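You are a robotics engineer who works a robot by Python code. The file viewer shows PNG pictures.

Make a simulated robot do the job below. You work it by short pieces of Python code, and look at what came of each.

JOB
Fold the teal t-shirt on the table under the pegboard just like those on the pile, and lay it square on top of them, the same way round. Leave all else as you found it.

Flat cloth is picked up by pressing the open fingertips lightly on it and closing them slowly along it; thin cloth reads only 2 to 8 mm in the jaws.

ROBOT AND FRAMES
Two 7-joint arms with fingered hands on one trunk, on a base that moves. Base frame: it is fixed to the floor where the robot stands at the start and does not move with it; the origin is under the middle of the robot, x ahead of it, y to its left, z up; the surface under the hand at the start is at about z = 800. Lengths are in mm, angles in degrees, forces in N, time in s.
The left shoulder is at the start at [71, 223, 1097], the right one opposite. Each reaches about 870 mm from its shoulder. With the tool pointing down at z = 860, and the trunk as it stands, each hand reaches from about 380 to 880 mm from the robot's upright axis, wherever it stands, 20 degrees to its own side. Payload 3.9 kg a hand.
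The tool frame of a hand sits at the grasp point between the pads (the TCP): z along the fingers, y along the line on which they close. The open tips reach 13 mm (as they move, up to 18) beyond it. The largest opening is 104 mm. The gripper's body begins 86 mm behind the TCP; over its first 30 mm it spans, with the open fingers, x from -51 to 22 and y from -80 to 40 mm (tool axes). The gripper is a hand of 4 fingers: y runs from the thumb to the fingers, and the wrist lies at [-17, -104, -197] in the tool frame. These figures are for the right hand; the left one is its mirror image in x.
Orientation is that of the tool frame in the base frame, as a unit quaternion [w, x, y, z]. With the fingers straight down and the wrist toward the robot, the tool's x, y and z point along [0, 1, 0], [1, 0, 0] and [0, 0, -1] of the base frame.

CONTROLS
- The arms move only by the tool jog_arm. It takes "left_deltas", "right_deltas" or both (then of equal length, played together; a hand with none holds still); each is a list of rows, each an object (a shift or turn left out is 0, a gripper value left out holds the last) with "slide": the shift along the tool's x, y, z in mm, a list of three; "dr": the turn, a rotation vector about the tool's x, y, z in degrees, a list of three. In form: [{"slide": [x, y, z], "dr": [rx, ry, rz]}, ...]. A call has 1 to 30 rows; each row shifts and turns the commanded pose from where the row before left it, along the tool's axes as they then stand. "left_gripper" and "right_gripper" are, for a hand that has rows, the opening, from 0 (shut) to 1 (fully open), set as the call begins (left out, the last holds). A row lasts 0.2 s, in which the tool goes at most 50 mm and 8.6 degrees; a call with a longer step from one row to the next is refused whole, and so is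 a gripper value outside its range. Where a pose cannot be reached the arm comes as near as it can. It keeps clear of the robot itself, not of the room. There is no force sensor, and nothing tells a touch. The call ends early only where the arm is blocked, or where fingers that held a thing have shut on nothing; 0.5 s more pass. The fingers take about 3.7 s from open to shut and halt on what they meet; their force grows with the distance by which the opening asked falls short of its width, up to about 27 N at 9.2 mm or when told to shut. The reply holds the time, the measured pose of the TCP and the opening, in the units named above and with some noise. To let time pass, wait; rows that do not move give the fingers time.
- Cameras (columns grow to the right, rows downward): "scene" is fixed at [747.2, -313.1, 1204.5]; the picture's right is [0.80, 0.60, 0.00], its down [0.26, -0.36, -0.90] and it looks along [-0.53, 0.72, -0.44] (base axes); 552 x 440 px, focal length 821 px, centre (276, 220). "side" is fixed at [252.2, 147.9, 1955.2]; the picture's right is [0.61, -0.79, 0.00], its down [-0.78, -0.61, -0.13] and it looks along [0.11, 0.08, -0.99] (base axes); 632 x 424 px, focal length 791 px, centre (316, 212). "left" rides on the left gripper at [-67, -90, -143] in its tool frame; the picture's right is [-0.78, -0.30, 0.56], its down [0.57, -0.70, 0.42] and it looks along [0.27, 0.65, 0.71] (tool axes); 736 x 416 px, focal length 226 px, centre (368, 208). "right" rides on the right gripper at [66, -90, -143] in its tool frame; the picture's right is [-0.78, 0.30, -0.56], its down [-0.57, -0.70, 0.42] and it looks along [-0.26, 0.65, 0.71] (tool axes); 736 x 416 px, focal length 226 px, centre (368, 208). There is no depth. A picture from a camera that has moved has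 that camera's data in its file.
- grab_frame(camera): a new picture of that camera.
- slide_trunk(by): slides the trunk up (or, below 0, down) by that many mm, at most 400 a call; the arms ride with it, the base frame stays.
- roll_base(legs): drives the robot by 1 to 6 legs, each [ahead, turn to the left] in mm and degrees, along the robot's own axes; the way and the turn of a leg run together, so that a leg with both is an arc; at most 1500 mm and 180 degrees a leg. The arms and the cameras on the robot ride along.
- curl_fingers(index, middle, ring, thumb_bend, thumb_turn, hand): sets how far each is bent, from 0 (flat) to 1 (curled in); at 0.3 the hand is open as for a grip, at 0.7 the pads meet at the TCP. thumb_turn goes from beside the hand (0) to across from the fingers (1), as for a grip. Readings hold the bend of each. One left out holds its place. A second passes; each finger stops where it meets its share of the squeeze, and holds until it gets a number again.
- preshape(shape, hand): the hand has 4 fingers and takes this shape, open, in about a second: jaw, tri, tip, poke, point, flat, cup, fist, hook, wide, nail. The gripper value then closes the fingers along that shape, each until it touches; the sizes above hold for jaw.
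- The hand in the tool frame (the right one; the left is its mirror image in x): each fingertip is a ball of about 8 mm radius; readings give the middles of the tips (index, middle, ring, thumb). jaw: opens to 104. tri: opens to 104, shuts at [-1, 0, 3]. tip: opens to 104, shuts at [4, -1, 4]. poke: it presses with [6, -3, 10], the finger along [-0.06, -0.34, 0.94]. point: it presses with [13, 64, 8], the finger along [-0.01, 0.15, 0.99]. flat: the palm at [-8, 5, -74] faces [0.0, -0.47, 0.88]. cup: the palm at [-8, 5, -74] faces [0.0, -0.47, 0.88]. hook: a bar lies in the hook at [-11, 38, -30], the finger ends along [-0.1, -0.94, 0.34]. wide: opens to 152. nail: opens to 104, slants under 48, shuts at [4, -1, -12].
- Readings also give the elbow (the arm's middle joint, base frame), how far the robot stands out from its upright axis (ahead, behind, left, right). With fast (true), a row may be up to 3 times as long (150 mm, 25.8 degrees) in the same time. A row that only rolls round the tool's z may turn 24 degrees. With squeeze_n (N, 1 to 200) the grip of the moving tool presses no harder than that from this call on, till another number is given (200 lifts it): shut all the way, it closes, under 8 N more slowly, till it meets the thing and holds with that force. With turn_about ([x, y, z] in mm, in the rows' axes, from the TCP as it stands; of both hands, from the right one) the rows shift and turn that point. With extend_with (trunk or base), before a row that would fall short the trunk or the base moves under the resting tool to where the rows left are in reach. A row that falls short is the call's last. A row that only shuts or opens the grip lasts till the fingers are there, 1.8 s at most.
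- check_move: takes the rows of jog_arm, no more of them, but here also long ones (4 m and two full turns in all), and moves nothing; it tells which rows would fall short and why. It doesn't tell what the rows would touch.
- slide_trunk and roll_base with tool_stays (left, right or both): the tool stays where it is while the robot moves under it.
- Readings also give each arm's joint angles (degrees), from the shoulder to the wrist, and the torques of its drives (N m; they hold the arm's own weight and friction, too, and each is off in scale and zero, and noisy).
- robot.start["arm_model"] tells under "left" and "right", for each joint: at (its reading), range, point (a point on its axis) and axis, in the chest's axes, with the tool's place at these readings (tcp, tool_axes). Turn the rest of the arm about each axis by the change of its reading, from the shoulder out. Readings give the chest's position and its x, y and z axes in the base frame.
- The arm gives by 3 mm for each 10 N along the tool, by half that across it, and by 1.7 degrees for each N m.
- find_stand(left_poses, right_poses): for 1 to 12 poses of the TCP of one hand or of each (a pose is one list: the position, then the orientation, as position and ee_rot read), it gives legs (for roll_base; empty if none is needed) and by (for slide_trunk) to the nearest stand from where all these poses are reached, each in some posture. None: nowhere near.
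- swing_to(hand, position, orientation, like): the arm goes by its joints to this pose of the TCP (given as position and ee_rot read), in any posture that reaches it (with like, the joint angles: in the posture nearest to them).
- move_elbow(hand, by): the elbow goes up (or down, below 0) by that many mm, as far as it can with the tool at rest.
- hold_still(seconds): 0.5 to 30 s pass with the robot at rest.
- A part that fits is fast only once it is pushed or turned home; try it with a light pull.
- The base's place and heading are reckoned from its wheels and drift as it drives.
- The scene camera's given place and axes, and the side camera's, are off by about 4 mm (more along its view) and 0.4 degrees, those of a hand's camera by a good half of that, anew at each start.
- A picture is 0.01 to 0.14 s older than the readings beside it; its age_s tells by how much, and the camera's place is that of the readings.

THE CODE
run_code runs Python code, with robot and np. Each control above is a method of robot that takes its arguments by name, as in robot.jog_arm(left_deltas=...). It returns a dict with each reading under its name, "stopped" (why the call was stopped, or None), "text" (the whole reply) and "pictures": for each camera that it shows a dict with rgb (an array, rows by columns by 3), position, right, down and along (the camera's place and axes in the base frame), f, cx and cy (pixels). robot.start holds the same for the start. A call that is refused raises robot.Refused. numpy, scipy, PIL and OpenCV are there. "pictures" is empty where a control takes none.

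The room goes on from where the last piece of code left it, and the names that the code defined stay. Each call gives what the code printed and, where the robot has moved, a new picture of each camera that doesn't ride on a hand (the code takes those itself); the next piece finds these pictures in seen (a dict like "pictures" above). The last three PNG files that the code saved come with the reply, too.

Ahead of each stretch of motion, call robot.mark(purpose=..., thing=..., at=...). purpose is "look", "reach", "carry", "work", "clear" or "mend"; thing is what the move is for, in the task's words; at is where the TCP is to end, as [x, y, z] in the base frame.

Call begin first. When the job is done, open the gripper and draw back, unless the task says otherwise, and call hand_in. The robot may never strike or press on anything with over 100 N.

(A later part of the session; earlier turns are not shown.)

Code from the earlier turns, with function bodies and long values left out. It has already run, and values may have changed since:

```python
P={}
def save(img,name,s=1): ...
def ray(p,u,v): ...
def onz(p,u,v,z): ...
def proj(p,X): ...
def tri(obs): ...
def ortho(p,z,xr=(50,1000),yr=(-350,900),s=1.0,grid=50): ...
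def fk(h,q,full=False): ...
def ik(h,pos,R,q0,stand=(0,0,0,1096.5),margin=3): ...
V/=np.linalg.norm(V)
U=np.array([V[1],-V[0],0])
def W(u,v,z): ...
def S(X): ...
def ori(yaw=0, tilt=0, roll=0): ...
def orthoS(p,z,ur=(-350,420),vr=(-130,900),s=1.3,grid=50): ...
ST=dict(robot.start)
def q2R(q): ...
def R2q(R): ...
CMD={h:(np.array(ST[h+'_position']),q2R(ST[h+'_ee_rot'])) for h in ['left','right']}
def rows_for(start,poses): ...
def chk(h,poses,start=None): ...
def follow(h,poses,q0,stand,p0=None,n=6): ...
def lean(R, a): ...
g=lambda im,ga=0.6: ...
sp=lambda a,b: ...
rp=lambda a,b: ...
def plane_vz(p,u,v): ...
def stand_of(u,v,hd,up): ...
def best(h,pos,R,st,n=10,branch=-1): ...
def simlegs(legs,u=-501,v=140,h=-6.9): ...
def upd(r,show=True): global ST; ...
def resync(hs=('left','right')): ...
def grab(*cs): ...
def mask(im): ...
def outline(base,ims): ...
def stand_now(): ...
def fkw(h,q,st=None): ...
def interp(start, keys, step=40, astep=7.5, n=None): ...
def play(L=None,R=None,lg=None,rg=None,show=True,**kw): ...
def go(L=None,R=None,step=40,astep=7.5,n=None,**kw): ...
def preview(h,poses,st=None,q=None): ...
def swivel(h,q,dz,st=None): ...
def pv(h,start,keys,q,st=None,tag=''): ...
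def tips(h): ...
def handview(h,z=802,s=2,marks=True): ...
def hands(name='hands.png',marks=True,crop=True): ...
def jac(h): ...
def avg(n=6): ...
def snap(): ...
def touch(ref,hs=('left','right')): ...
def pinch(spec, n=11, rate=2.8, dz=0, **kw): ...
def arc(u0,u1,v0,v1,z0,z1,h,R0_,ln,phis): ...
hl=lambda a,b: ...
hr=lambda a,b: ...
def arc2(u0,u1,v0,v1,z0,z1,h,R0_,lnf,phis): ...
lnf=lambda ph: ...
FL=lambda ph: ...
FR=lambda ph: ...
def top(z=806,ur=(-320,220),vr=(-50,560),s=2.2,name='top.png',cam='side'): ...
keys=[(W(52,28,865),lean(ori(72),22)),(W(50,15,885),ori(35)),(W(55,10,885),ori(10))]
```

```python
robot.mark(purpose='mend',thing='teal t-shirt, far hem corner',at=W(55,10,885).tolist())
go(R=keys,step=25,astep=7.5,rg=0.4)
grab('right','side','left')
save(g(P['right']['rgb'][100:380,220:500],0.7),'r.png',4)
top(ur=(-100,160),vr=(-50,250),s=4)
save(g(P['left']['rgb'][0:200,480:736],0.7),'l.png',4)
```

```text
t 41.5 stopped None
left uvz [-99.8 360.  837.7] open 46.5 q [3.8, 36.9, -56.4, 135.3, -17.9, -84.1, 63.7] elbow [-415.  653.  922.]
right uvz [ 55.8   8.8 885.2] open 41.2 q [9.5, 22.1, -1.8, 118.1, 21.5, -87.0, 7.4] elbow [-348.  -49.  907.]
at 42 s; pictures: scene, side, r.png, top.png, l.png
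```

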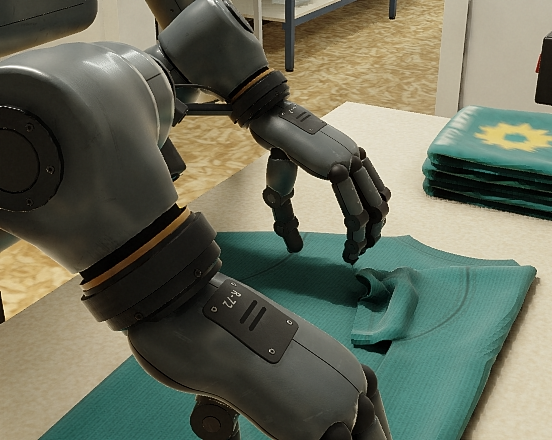

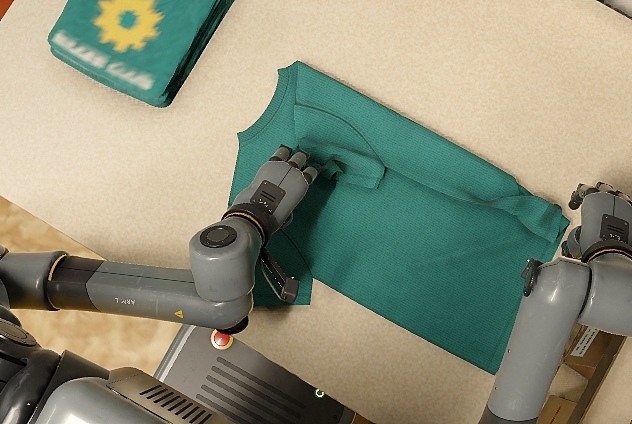

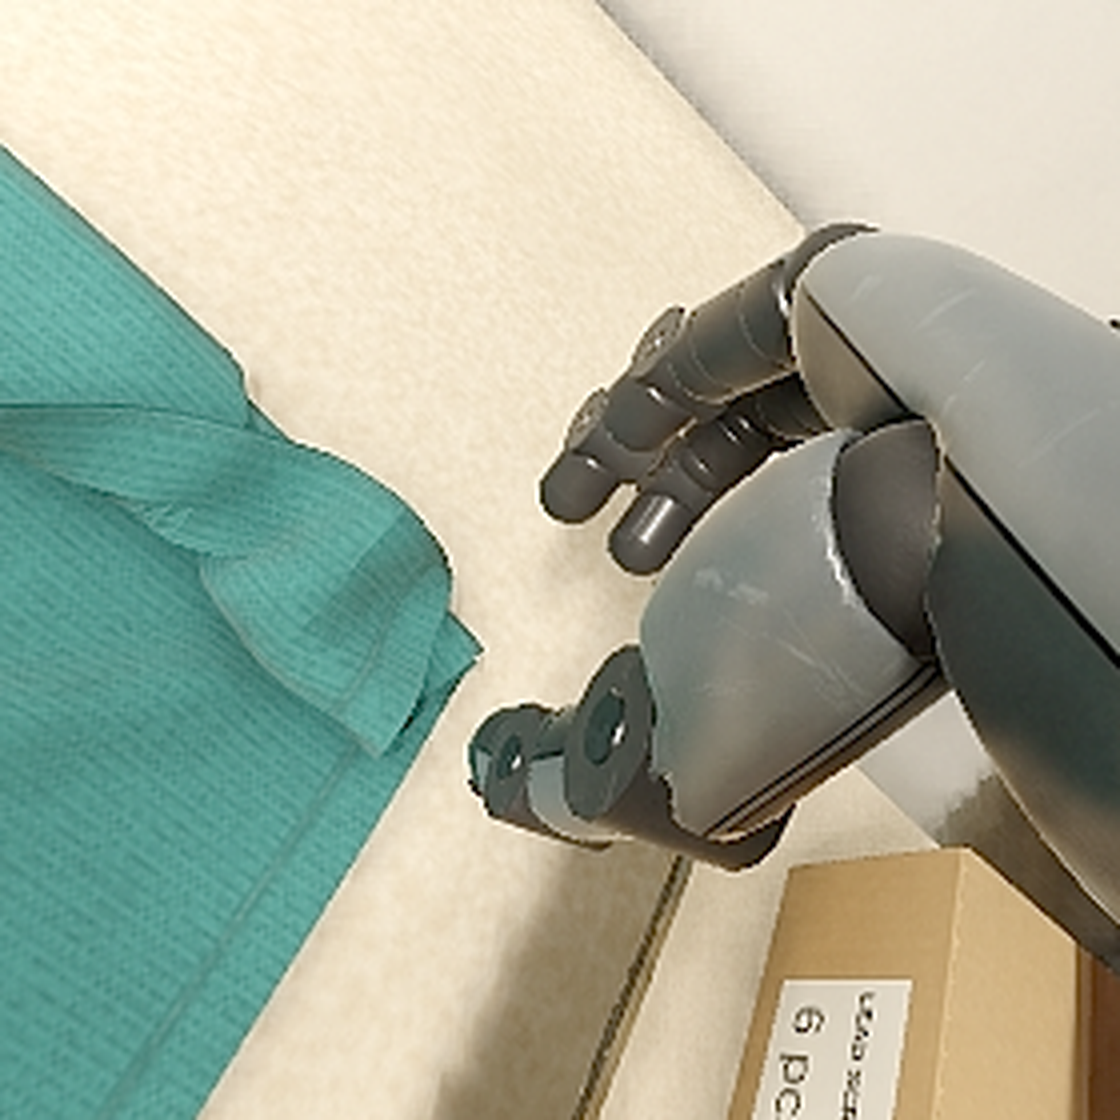

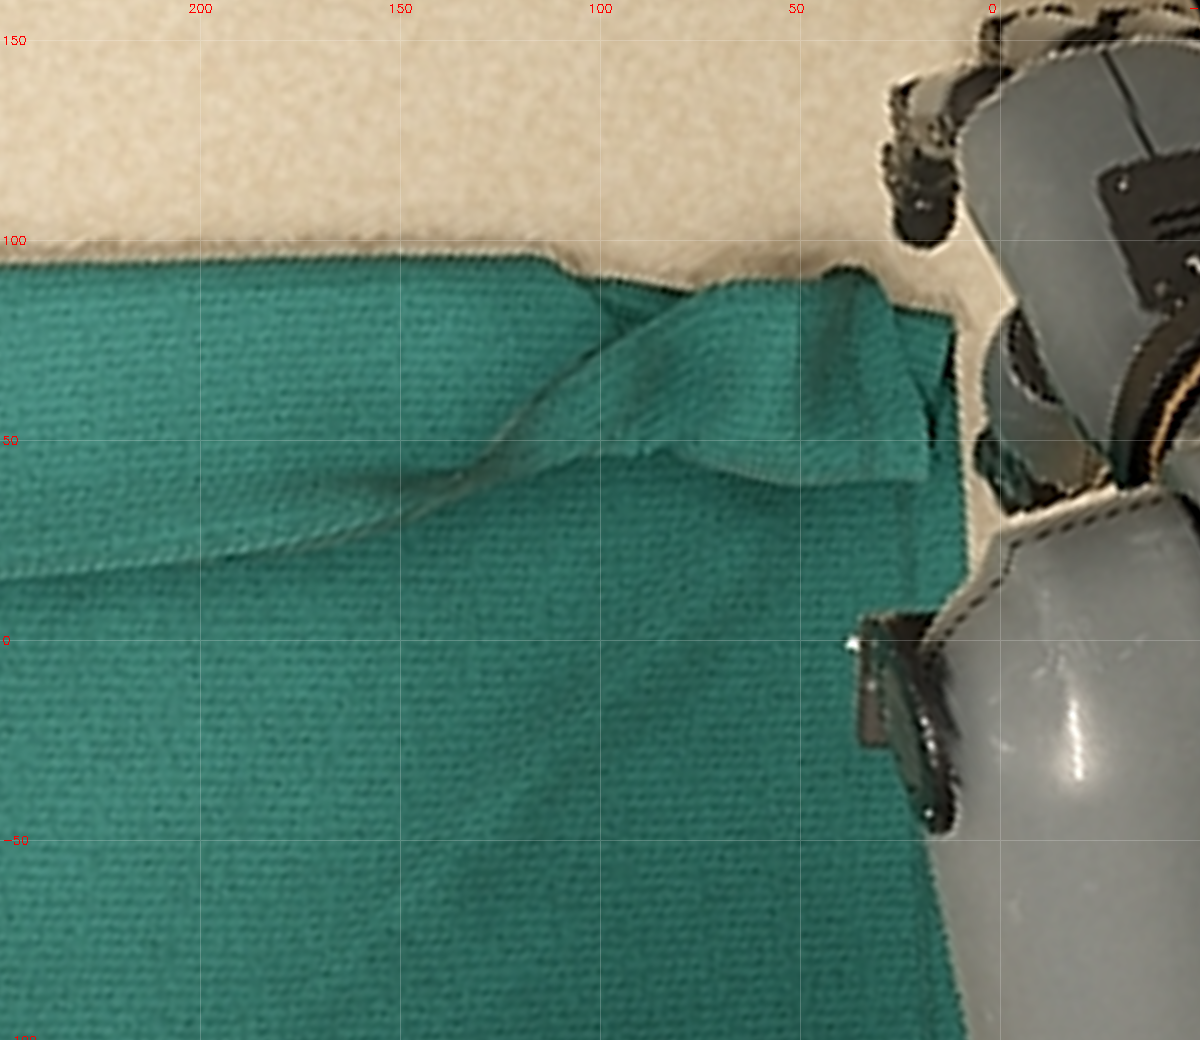

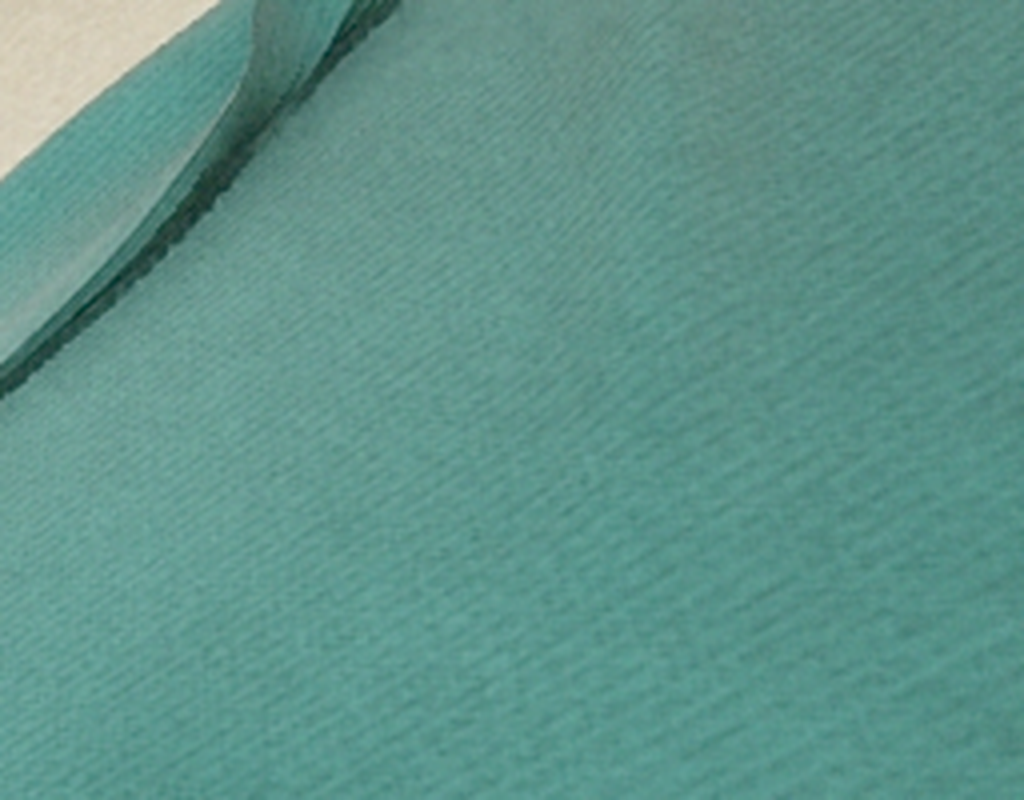

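```python
OFF=np.array([0.,-11.])   # arm frame minus side-camera frame (u,v)
def sidecam():
    p=dict(P['side']);p['position']=np.array(p['position'])+U*OFF[0]+V*OFF[1];return p
def tp(a,b,ur=(-100,160),vr=(-50,250),s=4,z=806):
    uv=proj(P['side'],W(ur[1]-b/s,vr[1]-a/s,z));return (sidecam(),uv[0],uv[1])
rr=lambda a,b:(P['right'],220+a/4,100+b/4)
for nm,a,b in [('fold corner',(955,316),(483,650)),('inner fold corner',(927,480),(385,752)),('tip',(880,280),(452,580)),('notch',(545,257),(238,365)),('edge x fold',(690,292),(295,440)),('inner kink',(660,452),(198,570)),('hemline at edge',(850,268),(425,520)),('hemline at inner',(865,480),(335,712))]:
    X,e=tri([tp(*a),rr(*b)]);print(nm,S(X).round(),e)
```

```text
fold corner [ 82.  -0. 801.] [array([-0.1, -0.1]), array([0.1, 0.1])]
inner fold corner [ 39.   8. 810.] [array([-0.1, -0.1]), array([0., 0.])]
tip [ 90.  19. 805.] [array([-0.3, -0.1]), array([0.3, 0.2])]
notch [ 96. 103. 806.] [array([-0.3,  0. ]), array([0.5, 0. ])]
edge x fold [ 78.  73. 829.] [array([-2.8,  0.3]), array([4.1, 0.3])]
inner kink [ 51.  72. 792.] [array([ 0.1, -0.1]), array([-0.1,  0. ])]
hemline at edge [ 85.  35. 828.] [array([-2.9, -0.8]), array([3.7, 1.6])]
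hemline at inner [ 39.  23. 808.] [array([-0.2, -0.1]), array([0.3, 0.1])]
at 42 s; pictures: none, as the robot has not moved
```

```python
def at_tip(u,v,z,R,tip):
    return (W(u,v,z)-R@np.array(tip,float),R)
for up in (110,150):
    st2=list(stand_now());st2[3]+=up;print('up',up)
    Rs=lean(ori(0),-12);ft=[0,43,4]
    keysR=[at_tip(110,56,850,Rs,ft),at_tip(110,56,820,Rs,ft),at_tip(-35,56,817,Rs,ft),(W(-130,30,860),ori(3)),(W(-148,18,812),ori(3)),(W(-105,18,860),lean(ori(3),-12)),(W(-65,18,828),lean(ori(3),-28))]
    q=pv('right',(CMD['right'][0]+[0,0,up],CMD['right'][1]),keysR,np.array(ST['right_joint angles']),st2,'R');print(q.round())
    keysL=[at_tip(12,349,850,Rs,ft),at_tip(12,349,818,Rs,ft),at_tip(-110,349,818,Rs,ft),(W(-230,355,860),ori()),(W(-250,355,812),ori()),(W(-110,355,920),lean(ori(),-12)),(W(20,355,830),lean(ori(),-28))]
    q=pv('left',(CMD['left'][0]+[0,0,up],CMD['left'][1]),keysL,np.array(ST['left_joint angles']),st2,'L');print(q.round())
```

```text
up 110
R [ 69.  56. 863.] elbow [-331   -9 1010] min v -42 max v -9 err 0 margin 34 j 6
R [ 69.  56. 833.] elbow [-336   -7 1008] min v -7 max v -7 err 0 margin 37 j 2
R [-76.  56. 830.] elbow [-478  -16  998] min v -16 max v -10 err 0 margin 24 j 4
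R [-130.   30.  860.] elbow [-579  -26 1036] min v -26 max v -21 err 0 margin 9 j 4
R [-148.   18.  812.] elbow [-597  -22 1045] min v -24 max v -22 err 0 margin 16 j 4
R [-105.   18.  860.] elbow [-506  -48 1014] min v -48 max v -33 err 0 margin 15 j 4
R [-65.  18. 828.] elbow [-408  -47 1005] min v -49 max v -47 err 0 margin 22 j 6
[ -1.  22. -12. 109.  20. -93.  16.]
L [-29. 349. 863.] elbow [-339  605 1027] min v 605 max v 643 err 0 margin 30 j 6
L [-29. 349. 831.] elbow [-345  603 1024] min v 603 max v 604 err 0 margin 35 j 6
L [-151.  349.  831.] elbow [-431  635 1020] min v 610 max v 635 err 0 margin 20 j 4
L [-230.  355.  860.] elbow [-506  671 1050] min v 647 max v 671 err 0 margin 9 j 4
L [-250.  355.  812.] elbow [-518  672 1053] min v 672 max v 672 err 0 margin 17 j 4
L [-110.  355.  920.] elbow [-382  625 1023] min v 625 max v 668 err 0 margin 13 j 4
L [ 20. 355. 830.] elbow [-274  561 1047] min v 561 max v 617 err 0 margin 27 j 6
[ 30.  18. -43.  86.  28. -88.  46.]
up 150
R [ 69.  56. 863.] elbow [-337   -4 1047] min v -42 max v -4 err 0 margin 37 j 2
R [ 69.  56. 833.] elbow [-339   -1 1046] min v -1 max v -1 err 0 margin 36 j 2
R [-76.  56. 830.] elbow [-482  -10 1037] min v -10 max v -4 err 0 margin 31 j 4
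R [-130.   30.  860.] elbow [-579  -23 1075] min v -23 max v -16 err 0 margin 16 j 4
R [-148.   18.  812.] elbow [-591  -20 1081] min v -21 max v -20 err 0 margin 23 j 4
R [-105.   18.  860.] elbow [-511  -45 1054] min v -45 max v -30 err 0 margin 21 j 4
R [-65.  18. 828.] elbow [-411  -43 1043] min v -46 max v -43 err 0 margin 28 j 6
[ -2.  21. -13. 103.  19. -87.  16.]
L [-29. 349. 863.] elbow [-345  604 1064] min v 604 max v 646 err 0 margin 36 j 6
L [-29. 349. 831.] elbow [-348  599 1061] min v 599 max v 602 err 0 margin 41 j 6
L [-151.  349.  831.] elbow [-435  632 1059] min v 607 max v 632 err 0 margin 27 j 4
L [-230.  355.  860.] elbow [-512  666 1087] min v 644 max v 666 err 0 margin 16 j 4
L [-250.  355.  812.] elbow [-521  663 1088] min v 663 max v 665 err 0 margin 25 j 4
L [-110.  355.  920.] elbow [-393  630 1063] min v 630 max v 661 err 0 margin 18 j 4
L [ 20. 355. 830.] elbow [-275  557 1085] min v 557 max v 621 err 0 margin 33 j 6
[ 30.  18. -46.  79.  27. -81.  46.]
at 42 s; pictures: none, as the robot has not moved
```

```python
robot.mark(purpose='mend',thing='teal t-shirt, far sleeve tip and hem corner',at=W(-29,349,831).tolist())
r=upd(robot.slide_trunk(by=150,tool_stays='both'));resync()
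Rs=lean(ori(0),-12);ft=[0,43,4]
kR=[at_tip(112,56,860,Rs,ft),at_tip(112,56,820,Rs,ft)]
kL=[(W(-80,355,868),ori()),at_tip(8,349,855,Rs,ft),at_tip(14,349,818,Rs,ft)]
print(chk('left',kL+[at_tip(-110,349,818,Rs,ft),(W(-230,355,860),ori()),(W(-250,355,812),ori())]))
print(chk('right',kR+[at_tip(-35,56,817,Rs,ft),(W(-130,30,860),ori(3)),(W(-148,18,812),ori(3))]))
print(preview('right',interp(CMD['right'],kR))[0])
go(L=kL,R=kR,step=25,lg=0.7,rg=0.7)
print(S(tips('left')).round(),S(tips('right')).round())
hands(marks=False);grab('scene');save(P['scene']['rgb'][200:440,250:552],'sc.png',4)
```

```text
t 44.4 stopped None
left uvz [-99.7 359.9 836.6] open 46.5 q [-0.4, 35.7, -61.5, 111.0, -28.7, -61.9, 76.9] elbow [-439.  647. 1067.]
right uvz [ 55.9   9.1 883.4] open 41.2 q [1.5, 17.3, -6.7, 102.0, 16.0, -63.8, 2.3] elbow [-392.  -29. 1041.]
every row is in reach
left fingertips at the last pose, as now bent (base frame): [[255.0, 237.0, 809.0], [253.0, 258.0, 809.0], [250.0, 279.0, 813.0], [192.0, 240.0, 810.0]]
every row is in reach
right fingertips at the last pose, as now bent (base frame): [[391.0, -65.0, 809.0], [394.0, -85.0, 809.0], [398.0, -105.0, 813.0], [336.0, -84.0, 810.0]]
[[-372, -15, 1041, 0], [-350, -1, 1043, 0], [-336, 9, 1045, 0], [-338, 11, 1044, 0]]
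t 45.8 stopped None
left uvz [-27.2 349.  831.5] open 72.8 q [16.8, 25.9, -53.6, 99.2, 7.4, -73.7, 58.1] elbow [-344.  602. 1064.]
right uvz [ 69.9  55.8 833.5] open 73.4 q [12.0, 12.4, -12.9, 85.3, 7.3, -70.0, 18.0] elbow [-338.    4. 1045.]
[[ 15. 338. 818.]
 [ 15. 360. 818.]
 [ 16. 382. 823.]
 [-72. 350. 838.]] [[112.  67. 821.]
 [111.  45. 820.]
 [113.  23. 825.]
 [ 25.  56. 841.]]
at 46 s; pictures: scene, side, hands.png, sc.png
```

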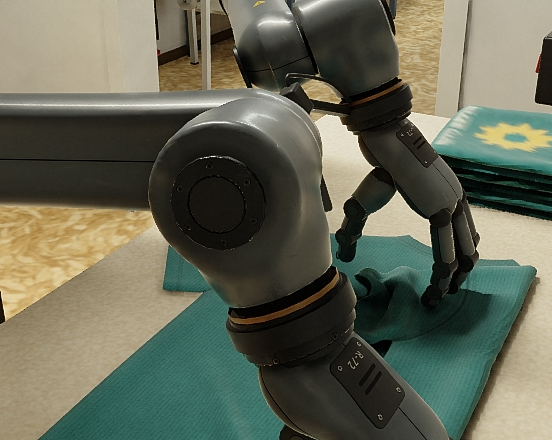

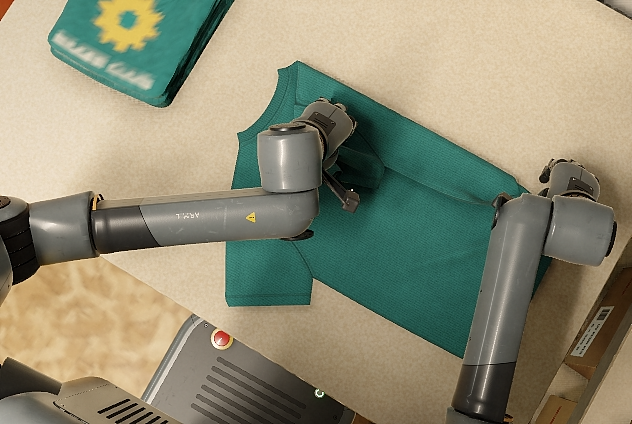

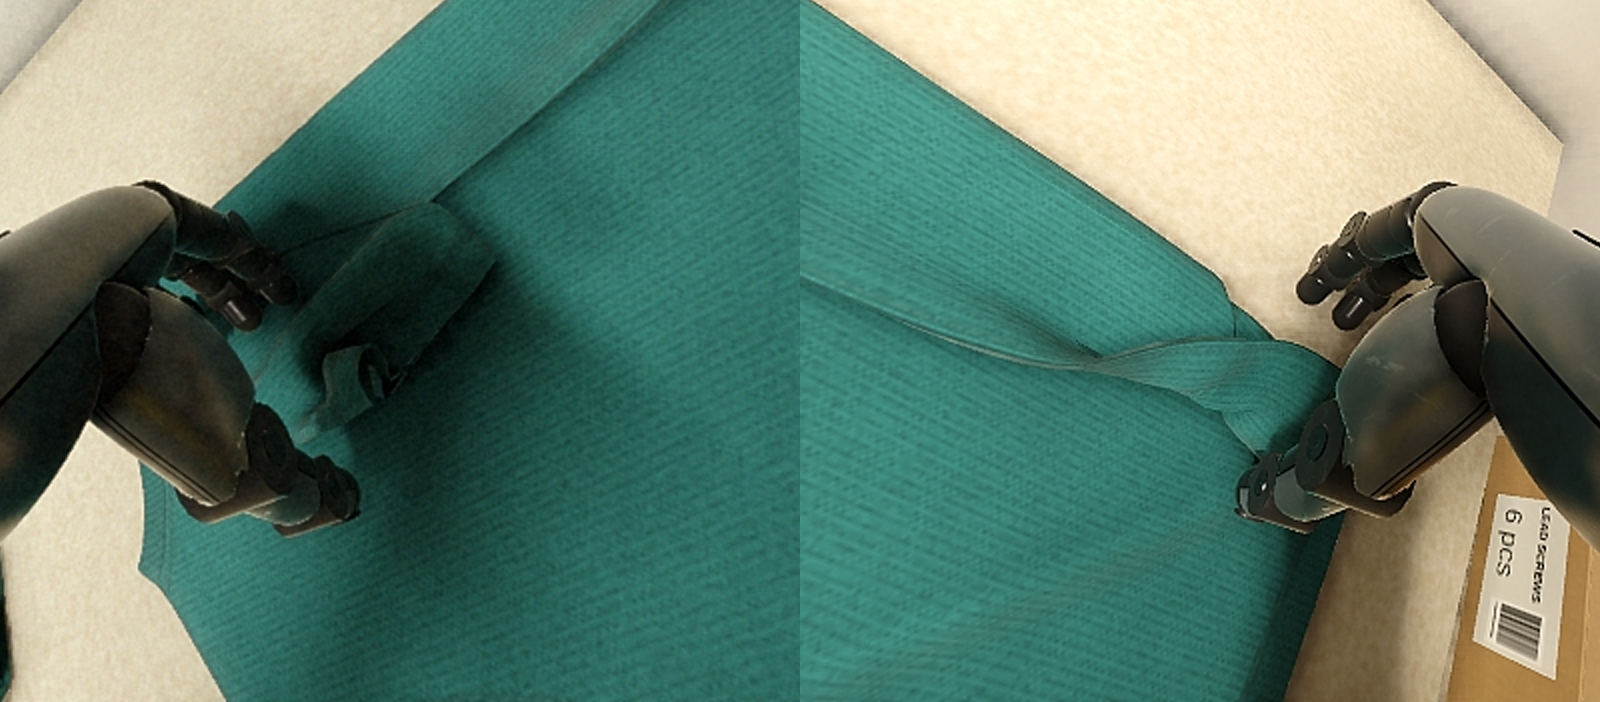

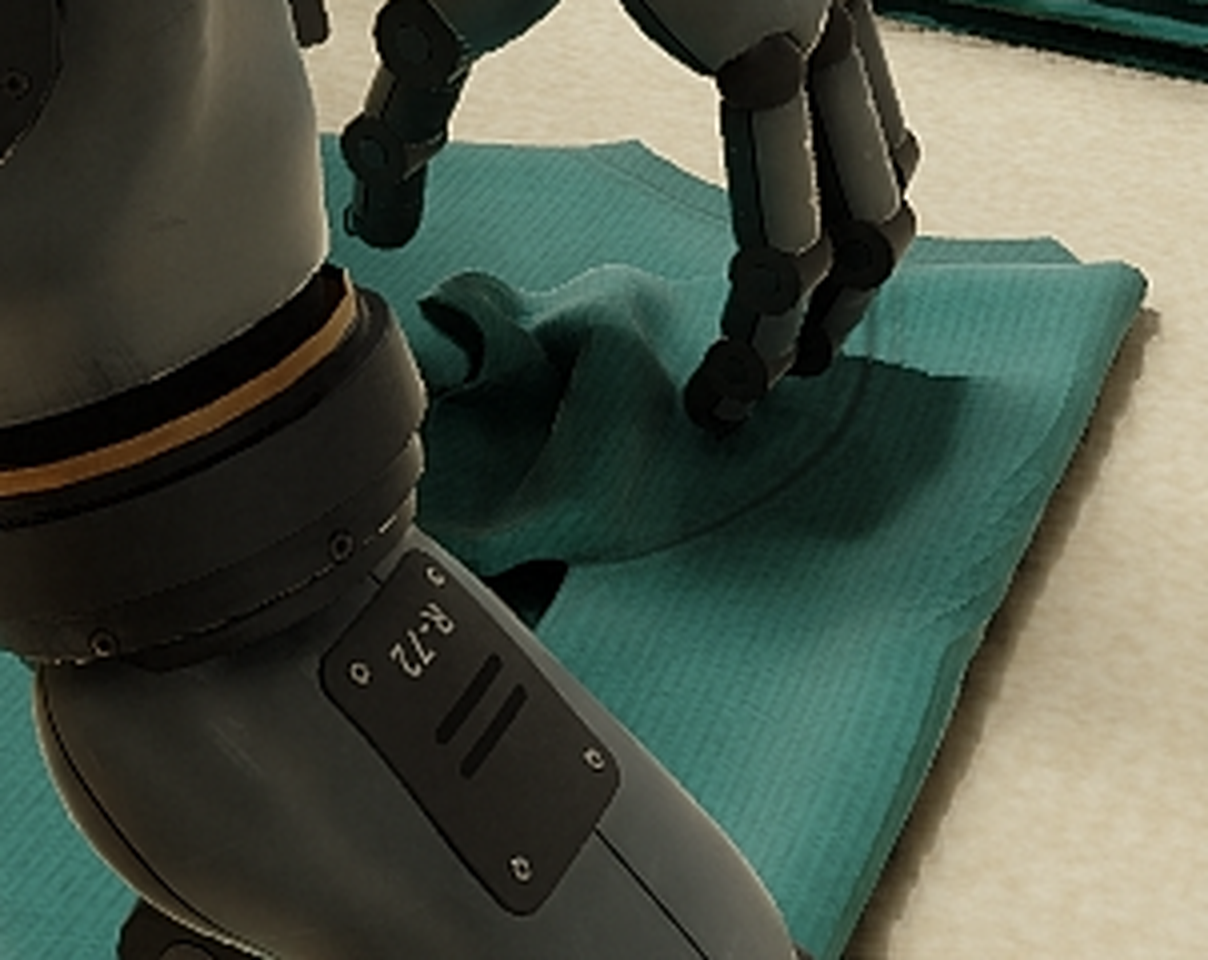

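```python
go(L=[at_tip(-50,349,817,Rs,ft)],R=[at_tip(45,56,819,Rs,ft)],step=10)
hands(marks=False);grab('scene');save(P['scene']['rgb'][200:440,250:552],'sc.png',4);top()
```

```text
t 47.6 stopped None
left uvz [-92.  349.1 831.4] open 73.1 q [8.5, 29.9, -56.7, 109.5, 0.9, -75.6, 62.0] elbow [-389.  622. 1060.]
right uvz [  3.1  56.1 833.5] open 73.6 q [-0.4, 12.1, -14.1, 99.4, 4.1, -72.0, 18.3] elbow [-4.030e+02  1.000e+00  1.033e+03]
at 48 s; pictures: scene, side, hands.png, sc.png, top.png
```

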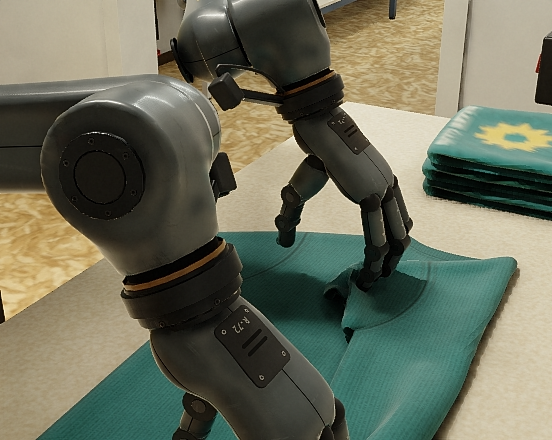

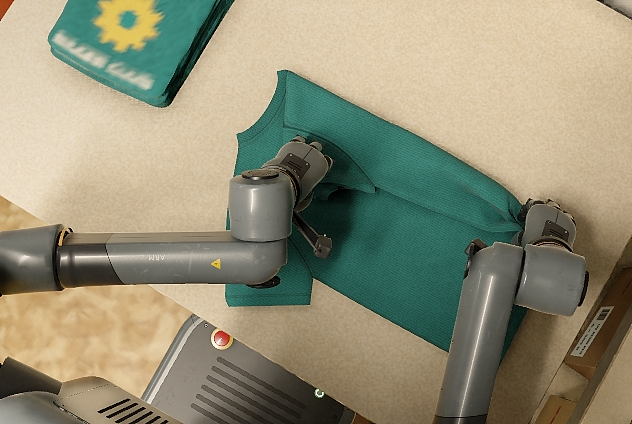

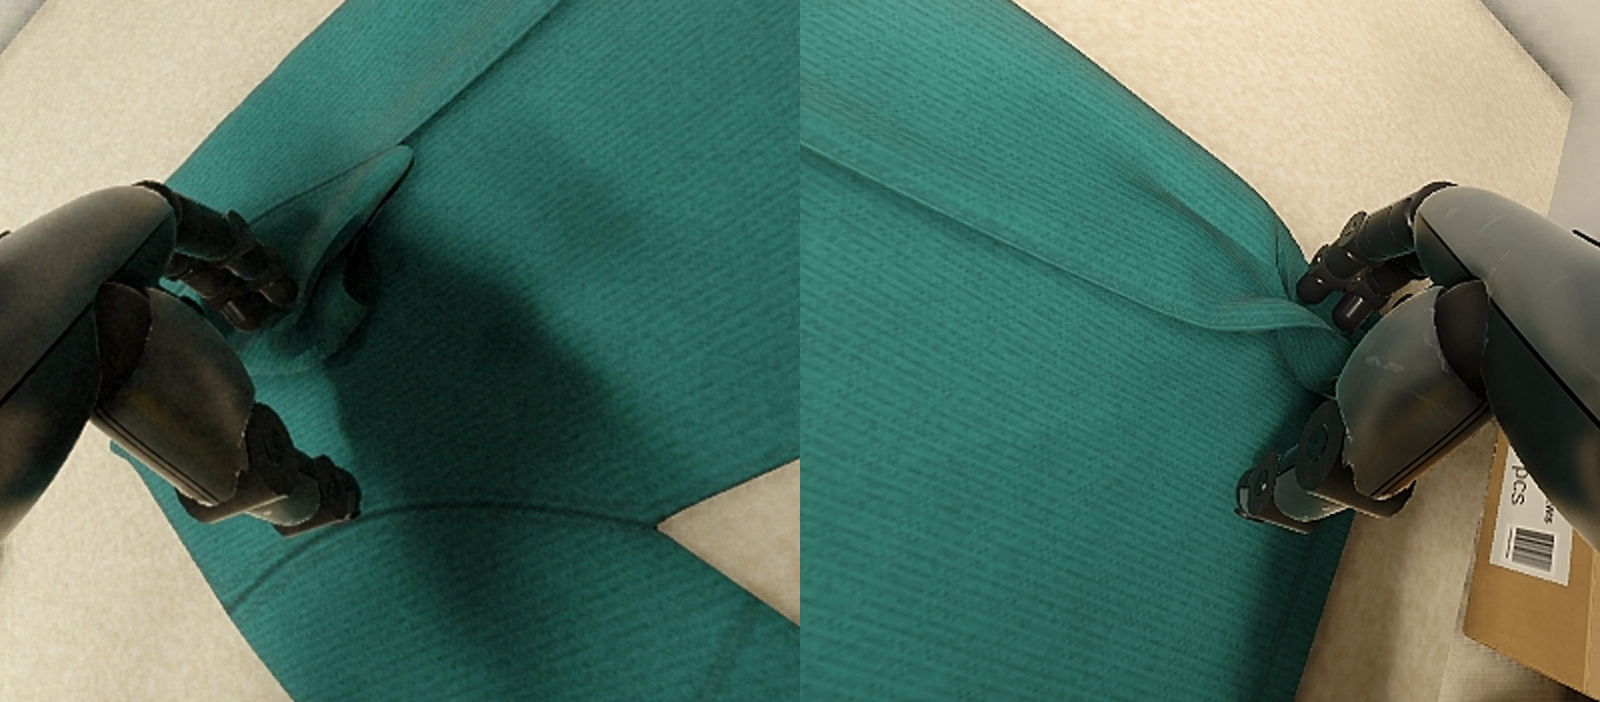

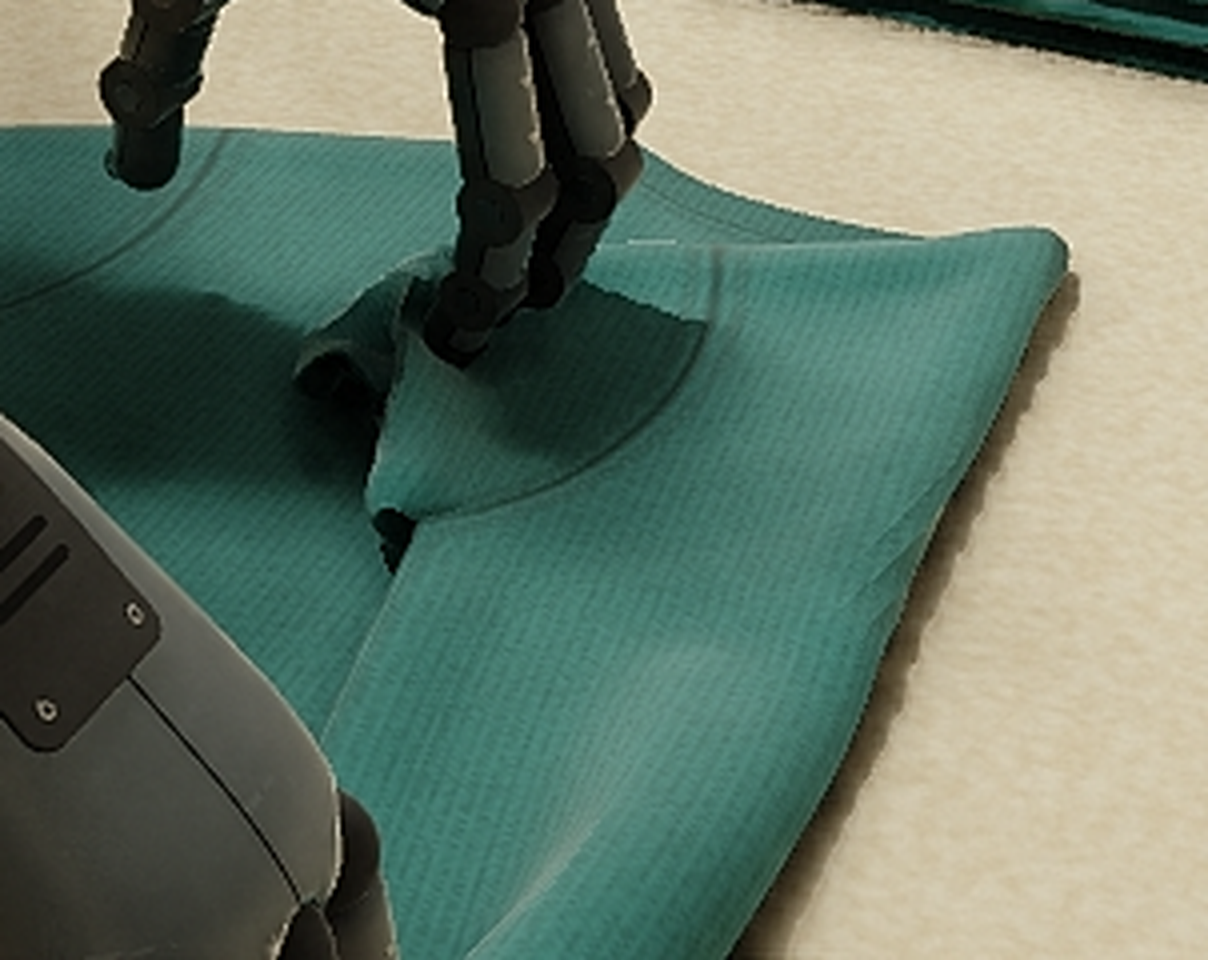

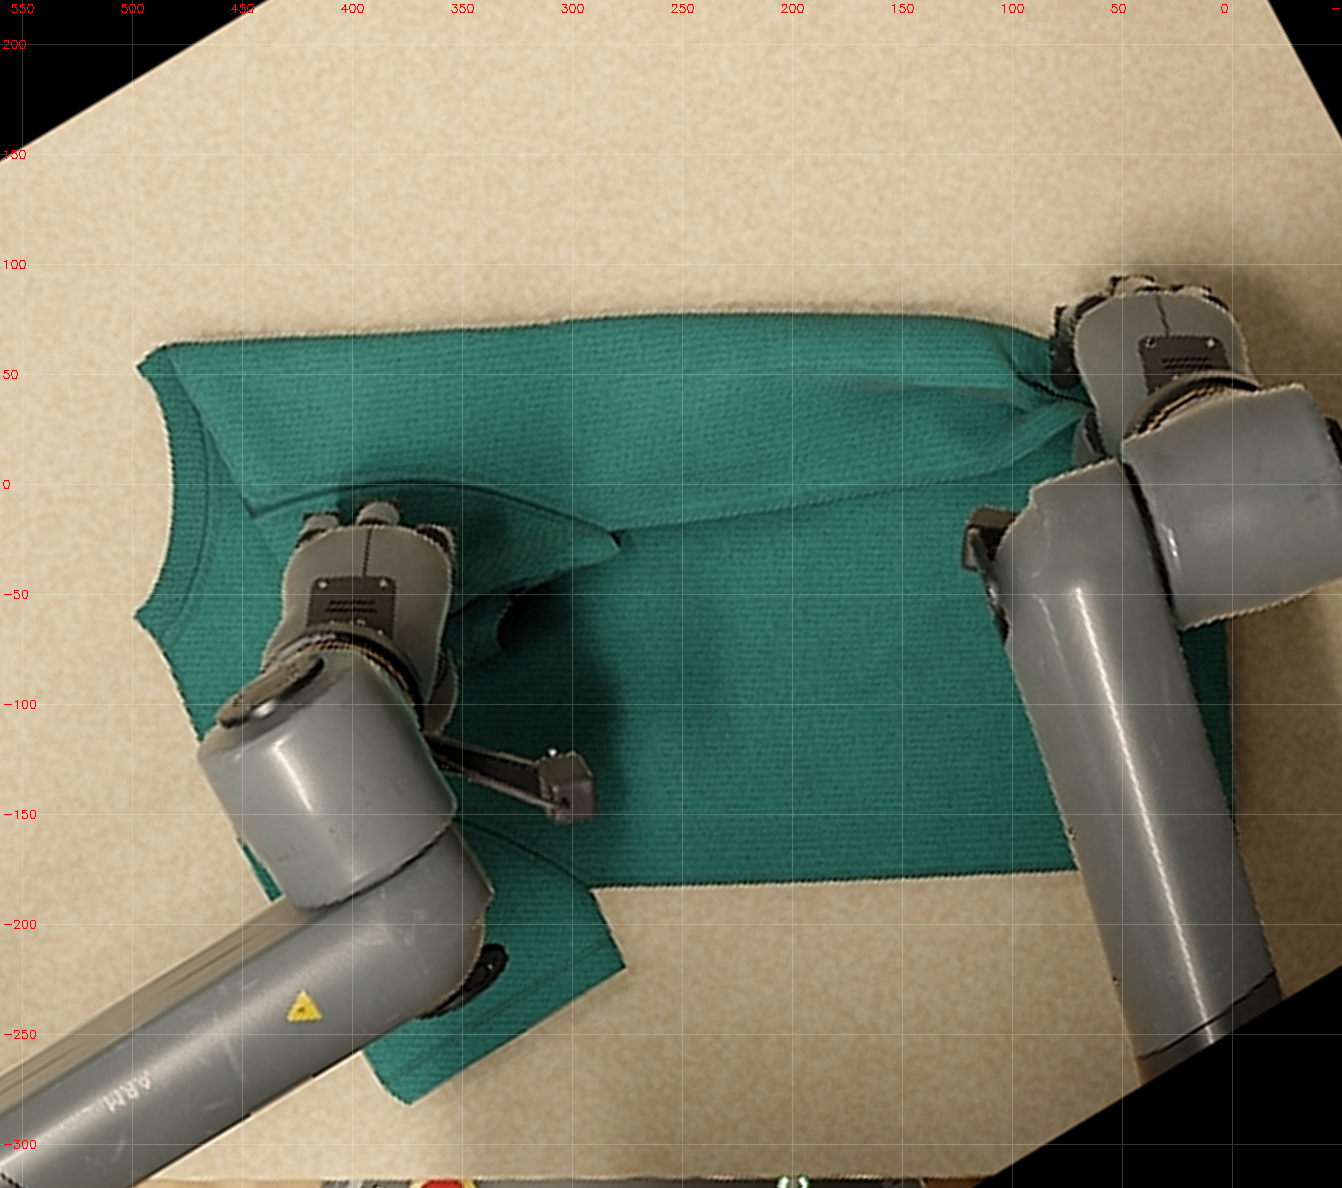

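```python
grab('left','right','scene','side')
save(g(P['left']['rgb'][120:320,320:480],0.45),'l.png',6)
save(g(P['right']['rgb'][150:330,260:420],0.55),'r.png',6)
save(g(P['scene']['rgb'][240:360,300:440],0.5),'sc.png',8)
print(S(tips('left')).round(),S(tips('right')).round())
```

```text
[[ -50.  338.  818.]
 [ -49.  360.  818.]
 [ -49.  382.  822.]
 [-137.  350.  838.]] [[ 45.  67. 821.]
 [ 45.  45. 820.]
 [ 47.  23. 825.]
 [-42.  56. 840.]]
at 48 s; pictures: l.png, r.png, sc.png
```

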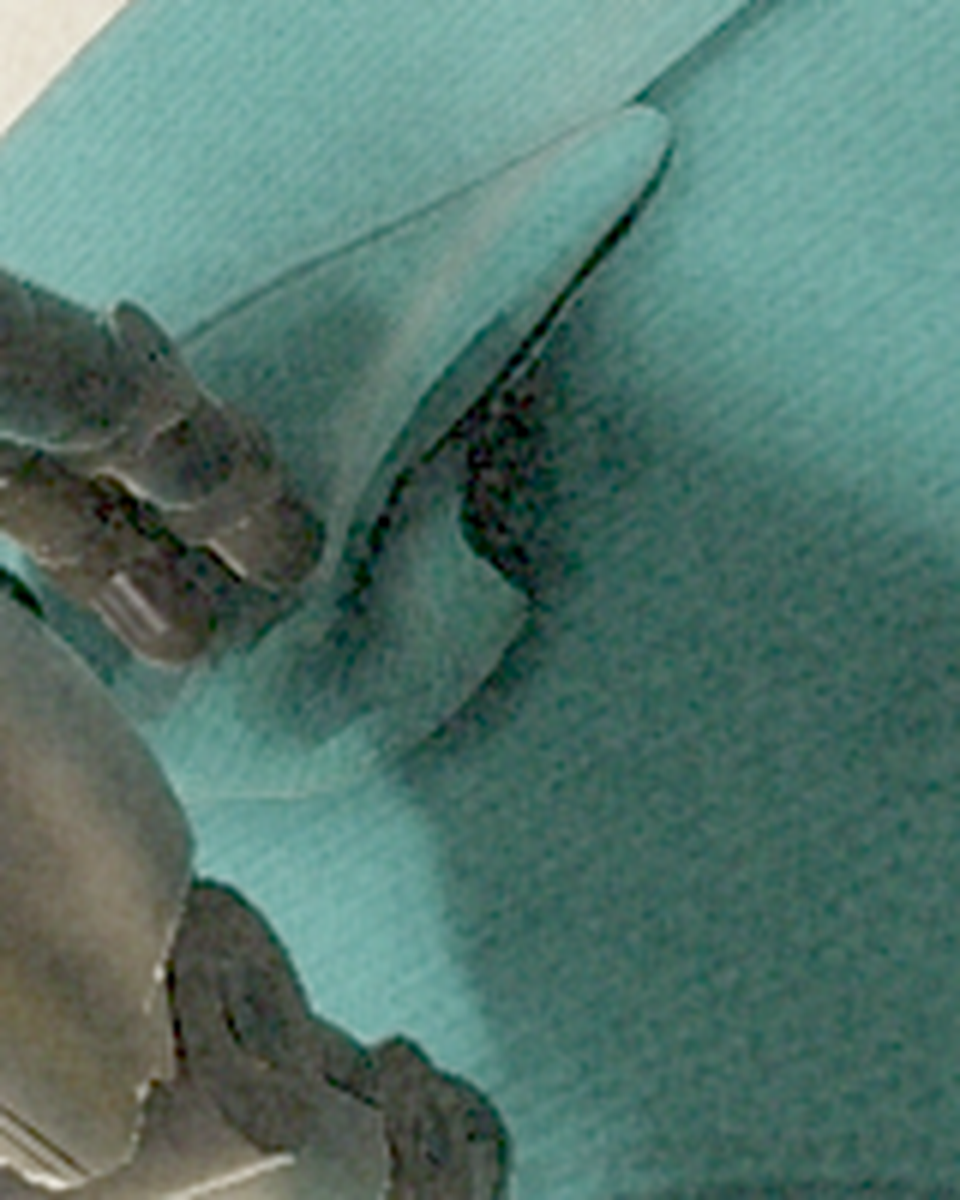

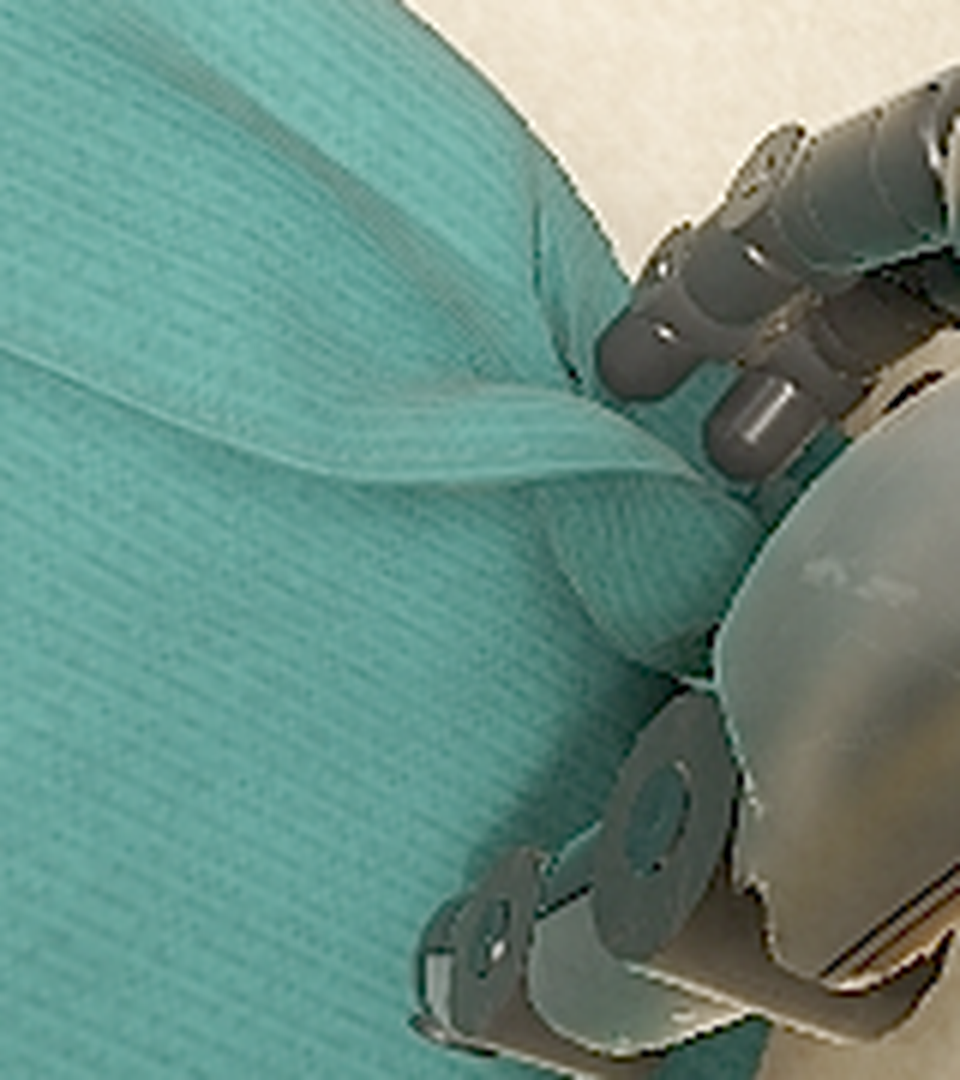

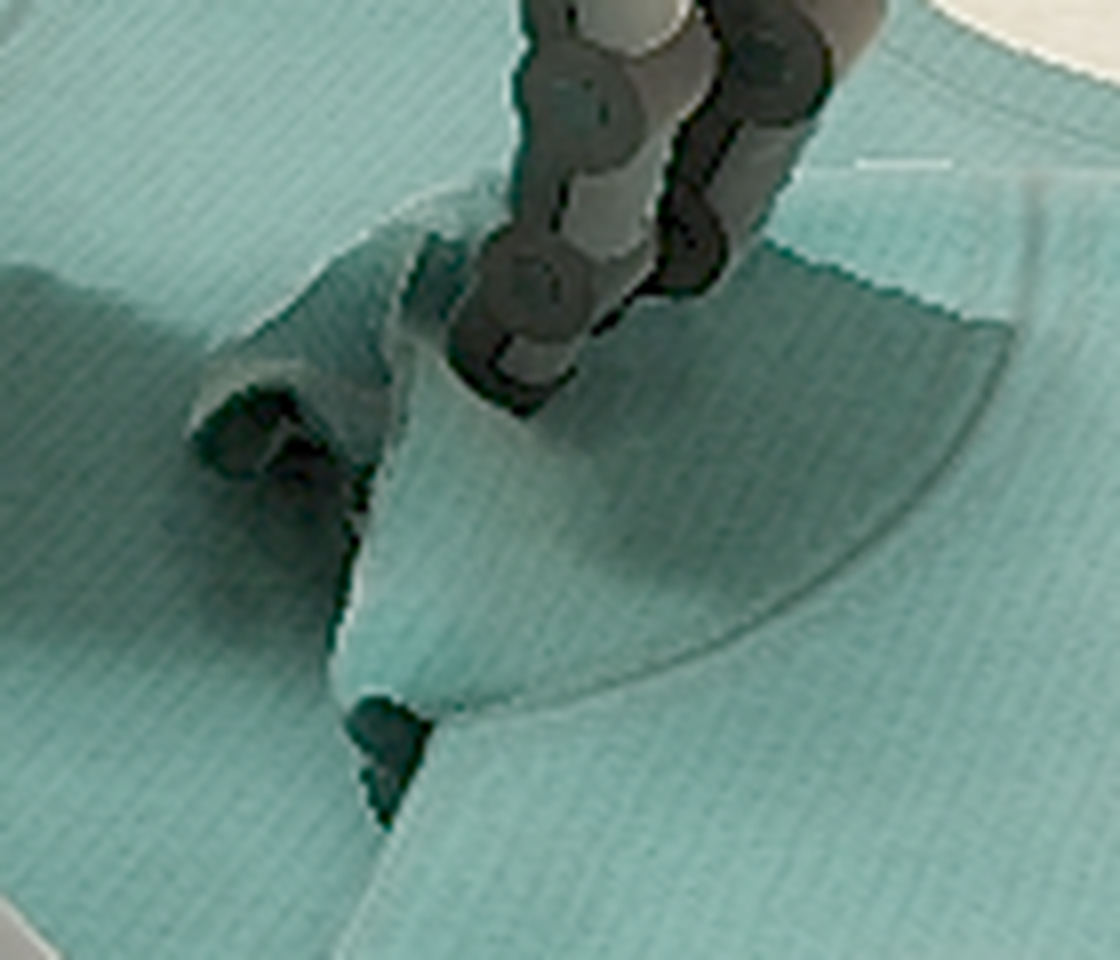

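```python
def scenecam():
    p=dict(P['scene']);p['position']=np.array(p['position'])+U*(OFF[0]+3)+V*(OFF[1]+7);return p
ll=lambda a,b:(P['left'],320+a/6,120+b/6)
ss=lambda a,b:(scenecam(),300+a/8,240+b/8)
for nm,a,b in [('tip front',(530,600),(192,432)),('tip top',(465,520),(285,385)),('armpit',(640,105),(435,715)),('ridge end',(668,125),(340,705)),('ridge at finger',(335,540),(405,335)),('upper corner',(330,793),(370,235))]:
    X,e=tri([ll(*a),ss(*b)]);print(nm,S(X).round(),e)
for a,b in [(690,470),(600,468),(750,520),(340,470),(640,660),(550,520)]:
    o,dd=plane_vz(P['right'],260+a/6,150+b/6)
    print((a,b),[(u,int((o+dd*(u-o[0])/dd[0])[1]),int((o+dd*(u-o[0])/dd[0])[2])) for u in (0,10,20,28,35)])
```

```text
tip front [-76. 315. 811.] [array([-2.5, -0.8]), array([-2.2,  1. ])]
tip top [-64. 315. 820.] [array([-2.4, -0.7]), array([-2. ,  1.1])]
armpit [-23. 263. 819.] [array([-4.5, -1.2]), array([-4.3,  2.1])]
ridge end [-32. 261. 820.] [array([-2.4, -0.6]), array([-2.3,  1.1])]
ridge at finger [-56. 332. 821.] [array([-1. , -0.3]), array([-0.8,  0.5])]
upper corner [-79. 359. 811.] [array([-7.7, -2.6]), array([-6.6,  3.8])]
(690, 470) [(0, 78, 884), (10, 70, 865), (20, 62, 845), (28, 56, 829), (35, 51, 816)]
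(600, 468) [(0, 83, 873), (10, 75, 852), (20, 68, 830), (28, 63, 813), (35, 58, 798)]
(750, 520) [(0, 70, 883), (10, 60, 863), (20, 51, 843), (28, 44, 828), (35, 37, 814)]
(340, 470) [(0, 98, 829), (10, 94, 799), (20, 90, 769), (28, 86, 746), (35, 83, 725)]
(640, 660) [(0, 52, 831), (10, 39, 802), (20, 26, 773), (28, 16, 749), (35, 7, 729)]
(550, 520) [(0, 79, 854), (10, 71, 829), (20, 63, 804), (28, 57, 784), (35, 52, 766)]
at 48 s; pictures: none, as the robot has not moved
```

```python
def ty(op):return op/2+7.7      # fingertip centre along tool y at this opening
robot.mark(purpose='mend',thing='teal t-shirt, far sleeve tip and hem corner',at=W(-67,345,820).tolist())
ops=np.linspace(73.5,35,8)[1:]
pl=[(-46,349,828,-10),(-47,348,838,-7),(-52,346,840,-4),(-57,345,836,0),(-59,345,828,3),(-59,345,821,4),(-59,345,817,4)]
L=[at_tip(u,v,z,lean(ori(),a),[0,ty(o),4]) for (u,v,z,a),o in zip(pl,ops)]
R=[at_tip(45,54,z,Rs,[0,ty(o),4]) for o,z in zip(ops,np.linspace(819,817.5,7))]
play(L,R,lg=0.335,rg=0.335)
print(S(tips('left')).round(),S(tips('right')).round())
grab('left','right','scene')
save(np.hstack([g(P['left']['rgb'][120:320,320:480],0.5),g(P['right']['rgb'][130:330,260:420],0.55)]),'l.png',5)
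save(g(P['scene']['rgb'][240:360,300:440],0.5),'sc.png',7)
```

```text
t 49.7 stopped None
left uvz [-84.8 344.7 820.4] open 35.0 q [3.8, 31.4, -61.4, 106.2, -21.3, -63.6, 73.3] elbow [-416.  628. 1058.]
right uvz [ 20.4  53.9 827.9] open 33.9 q [2.7, 12.2, -13.6, 95.2, 5.1, -70.9, 18.0] elbow [-3.870e+02  1.000e+00  1.035e+03]
[[ -59.  335.  818.]
 [ -59.  355.  818.]
 [ -59.  377.  822.]
 [-111.  345.  816.]] [[ 44.  63. 819.]
 [ 43.  44. 819.]
 [ 45.  22. 823.]
 [ -4.  53. 830.]]
at 50 s; pictures: scene, side, l.png, sc.png
```

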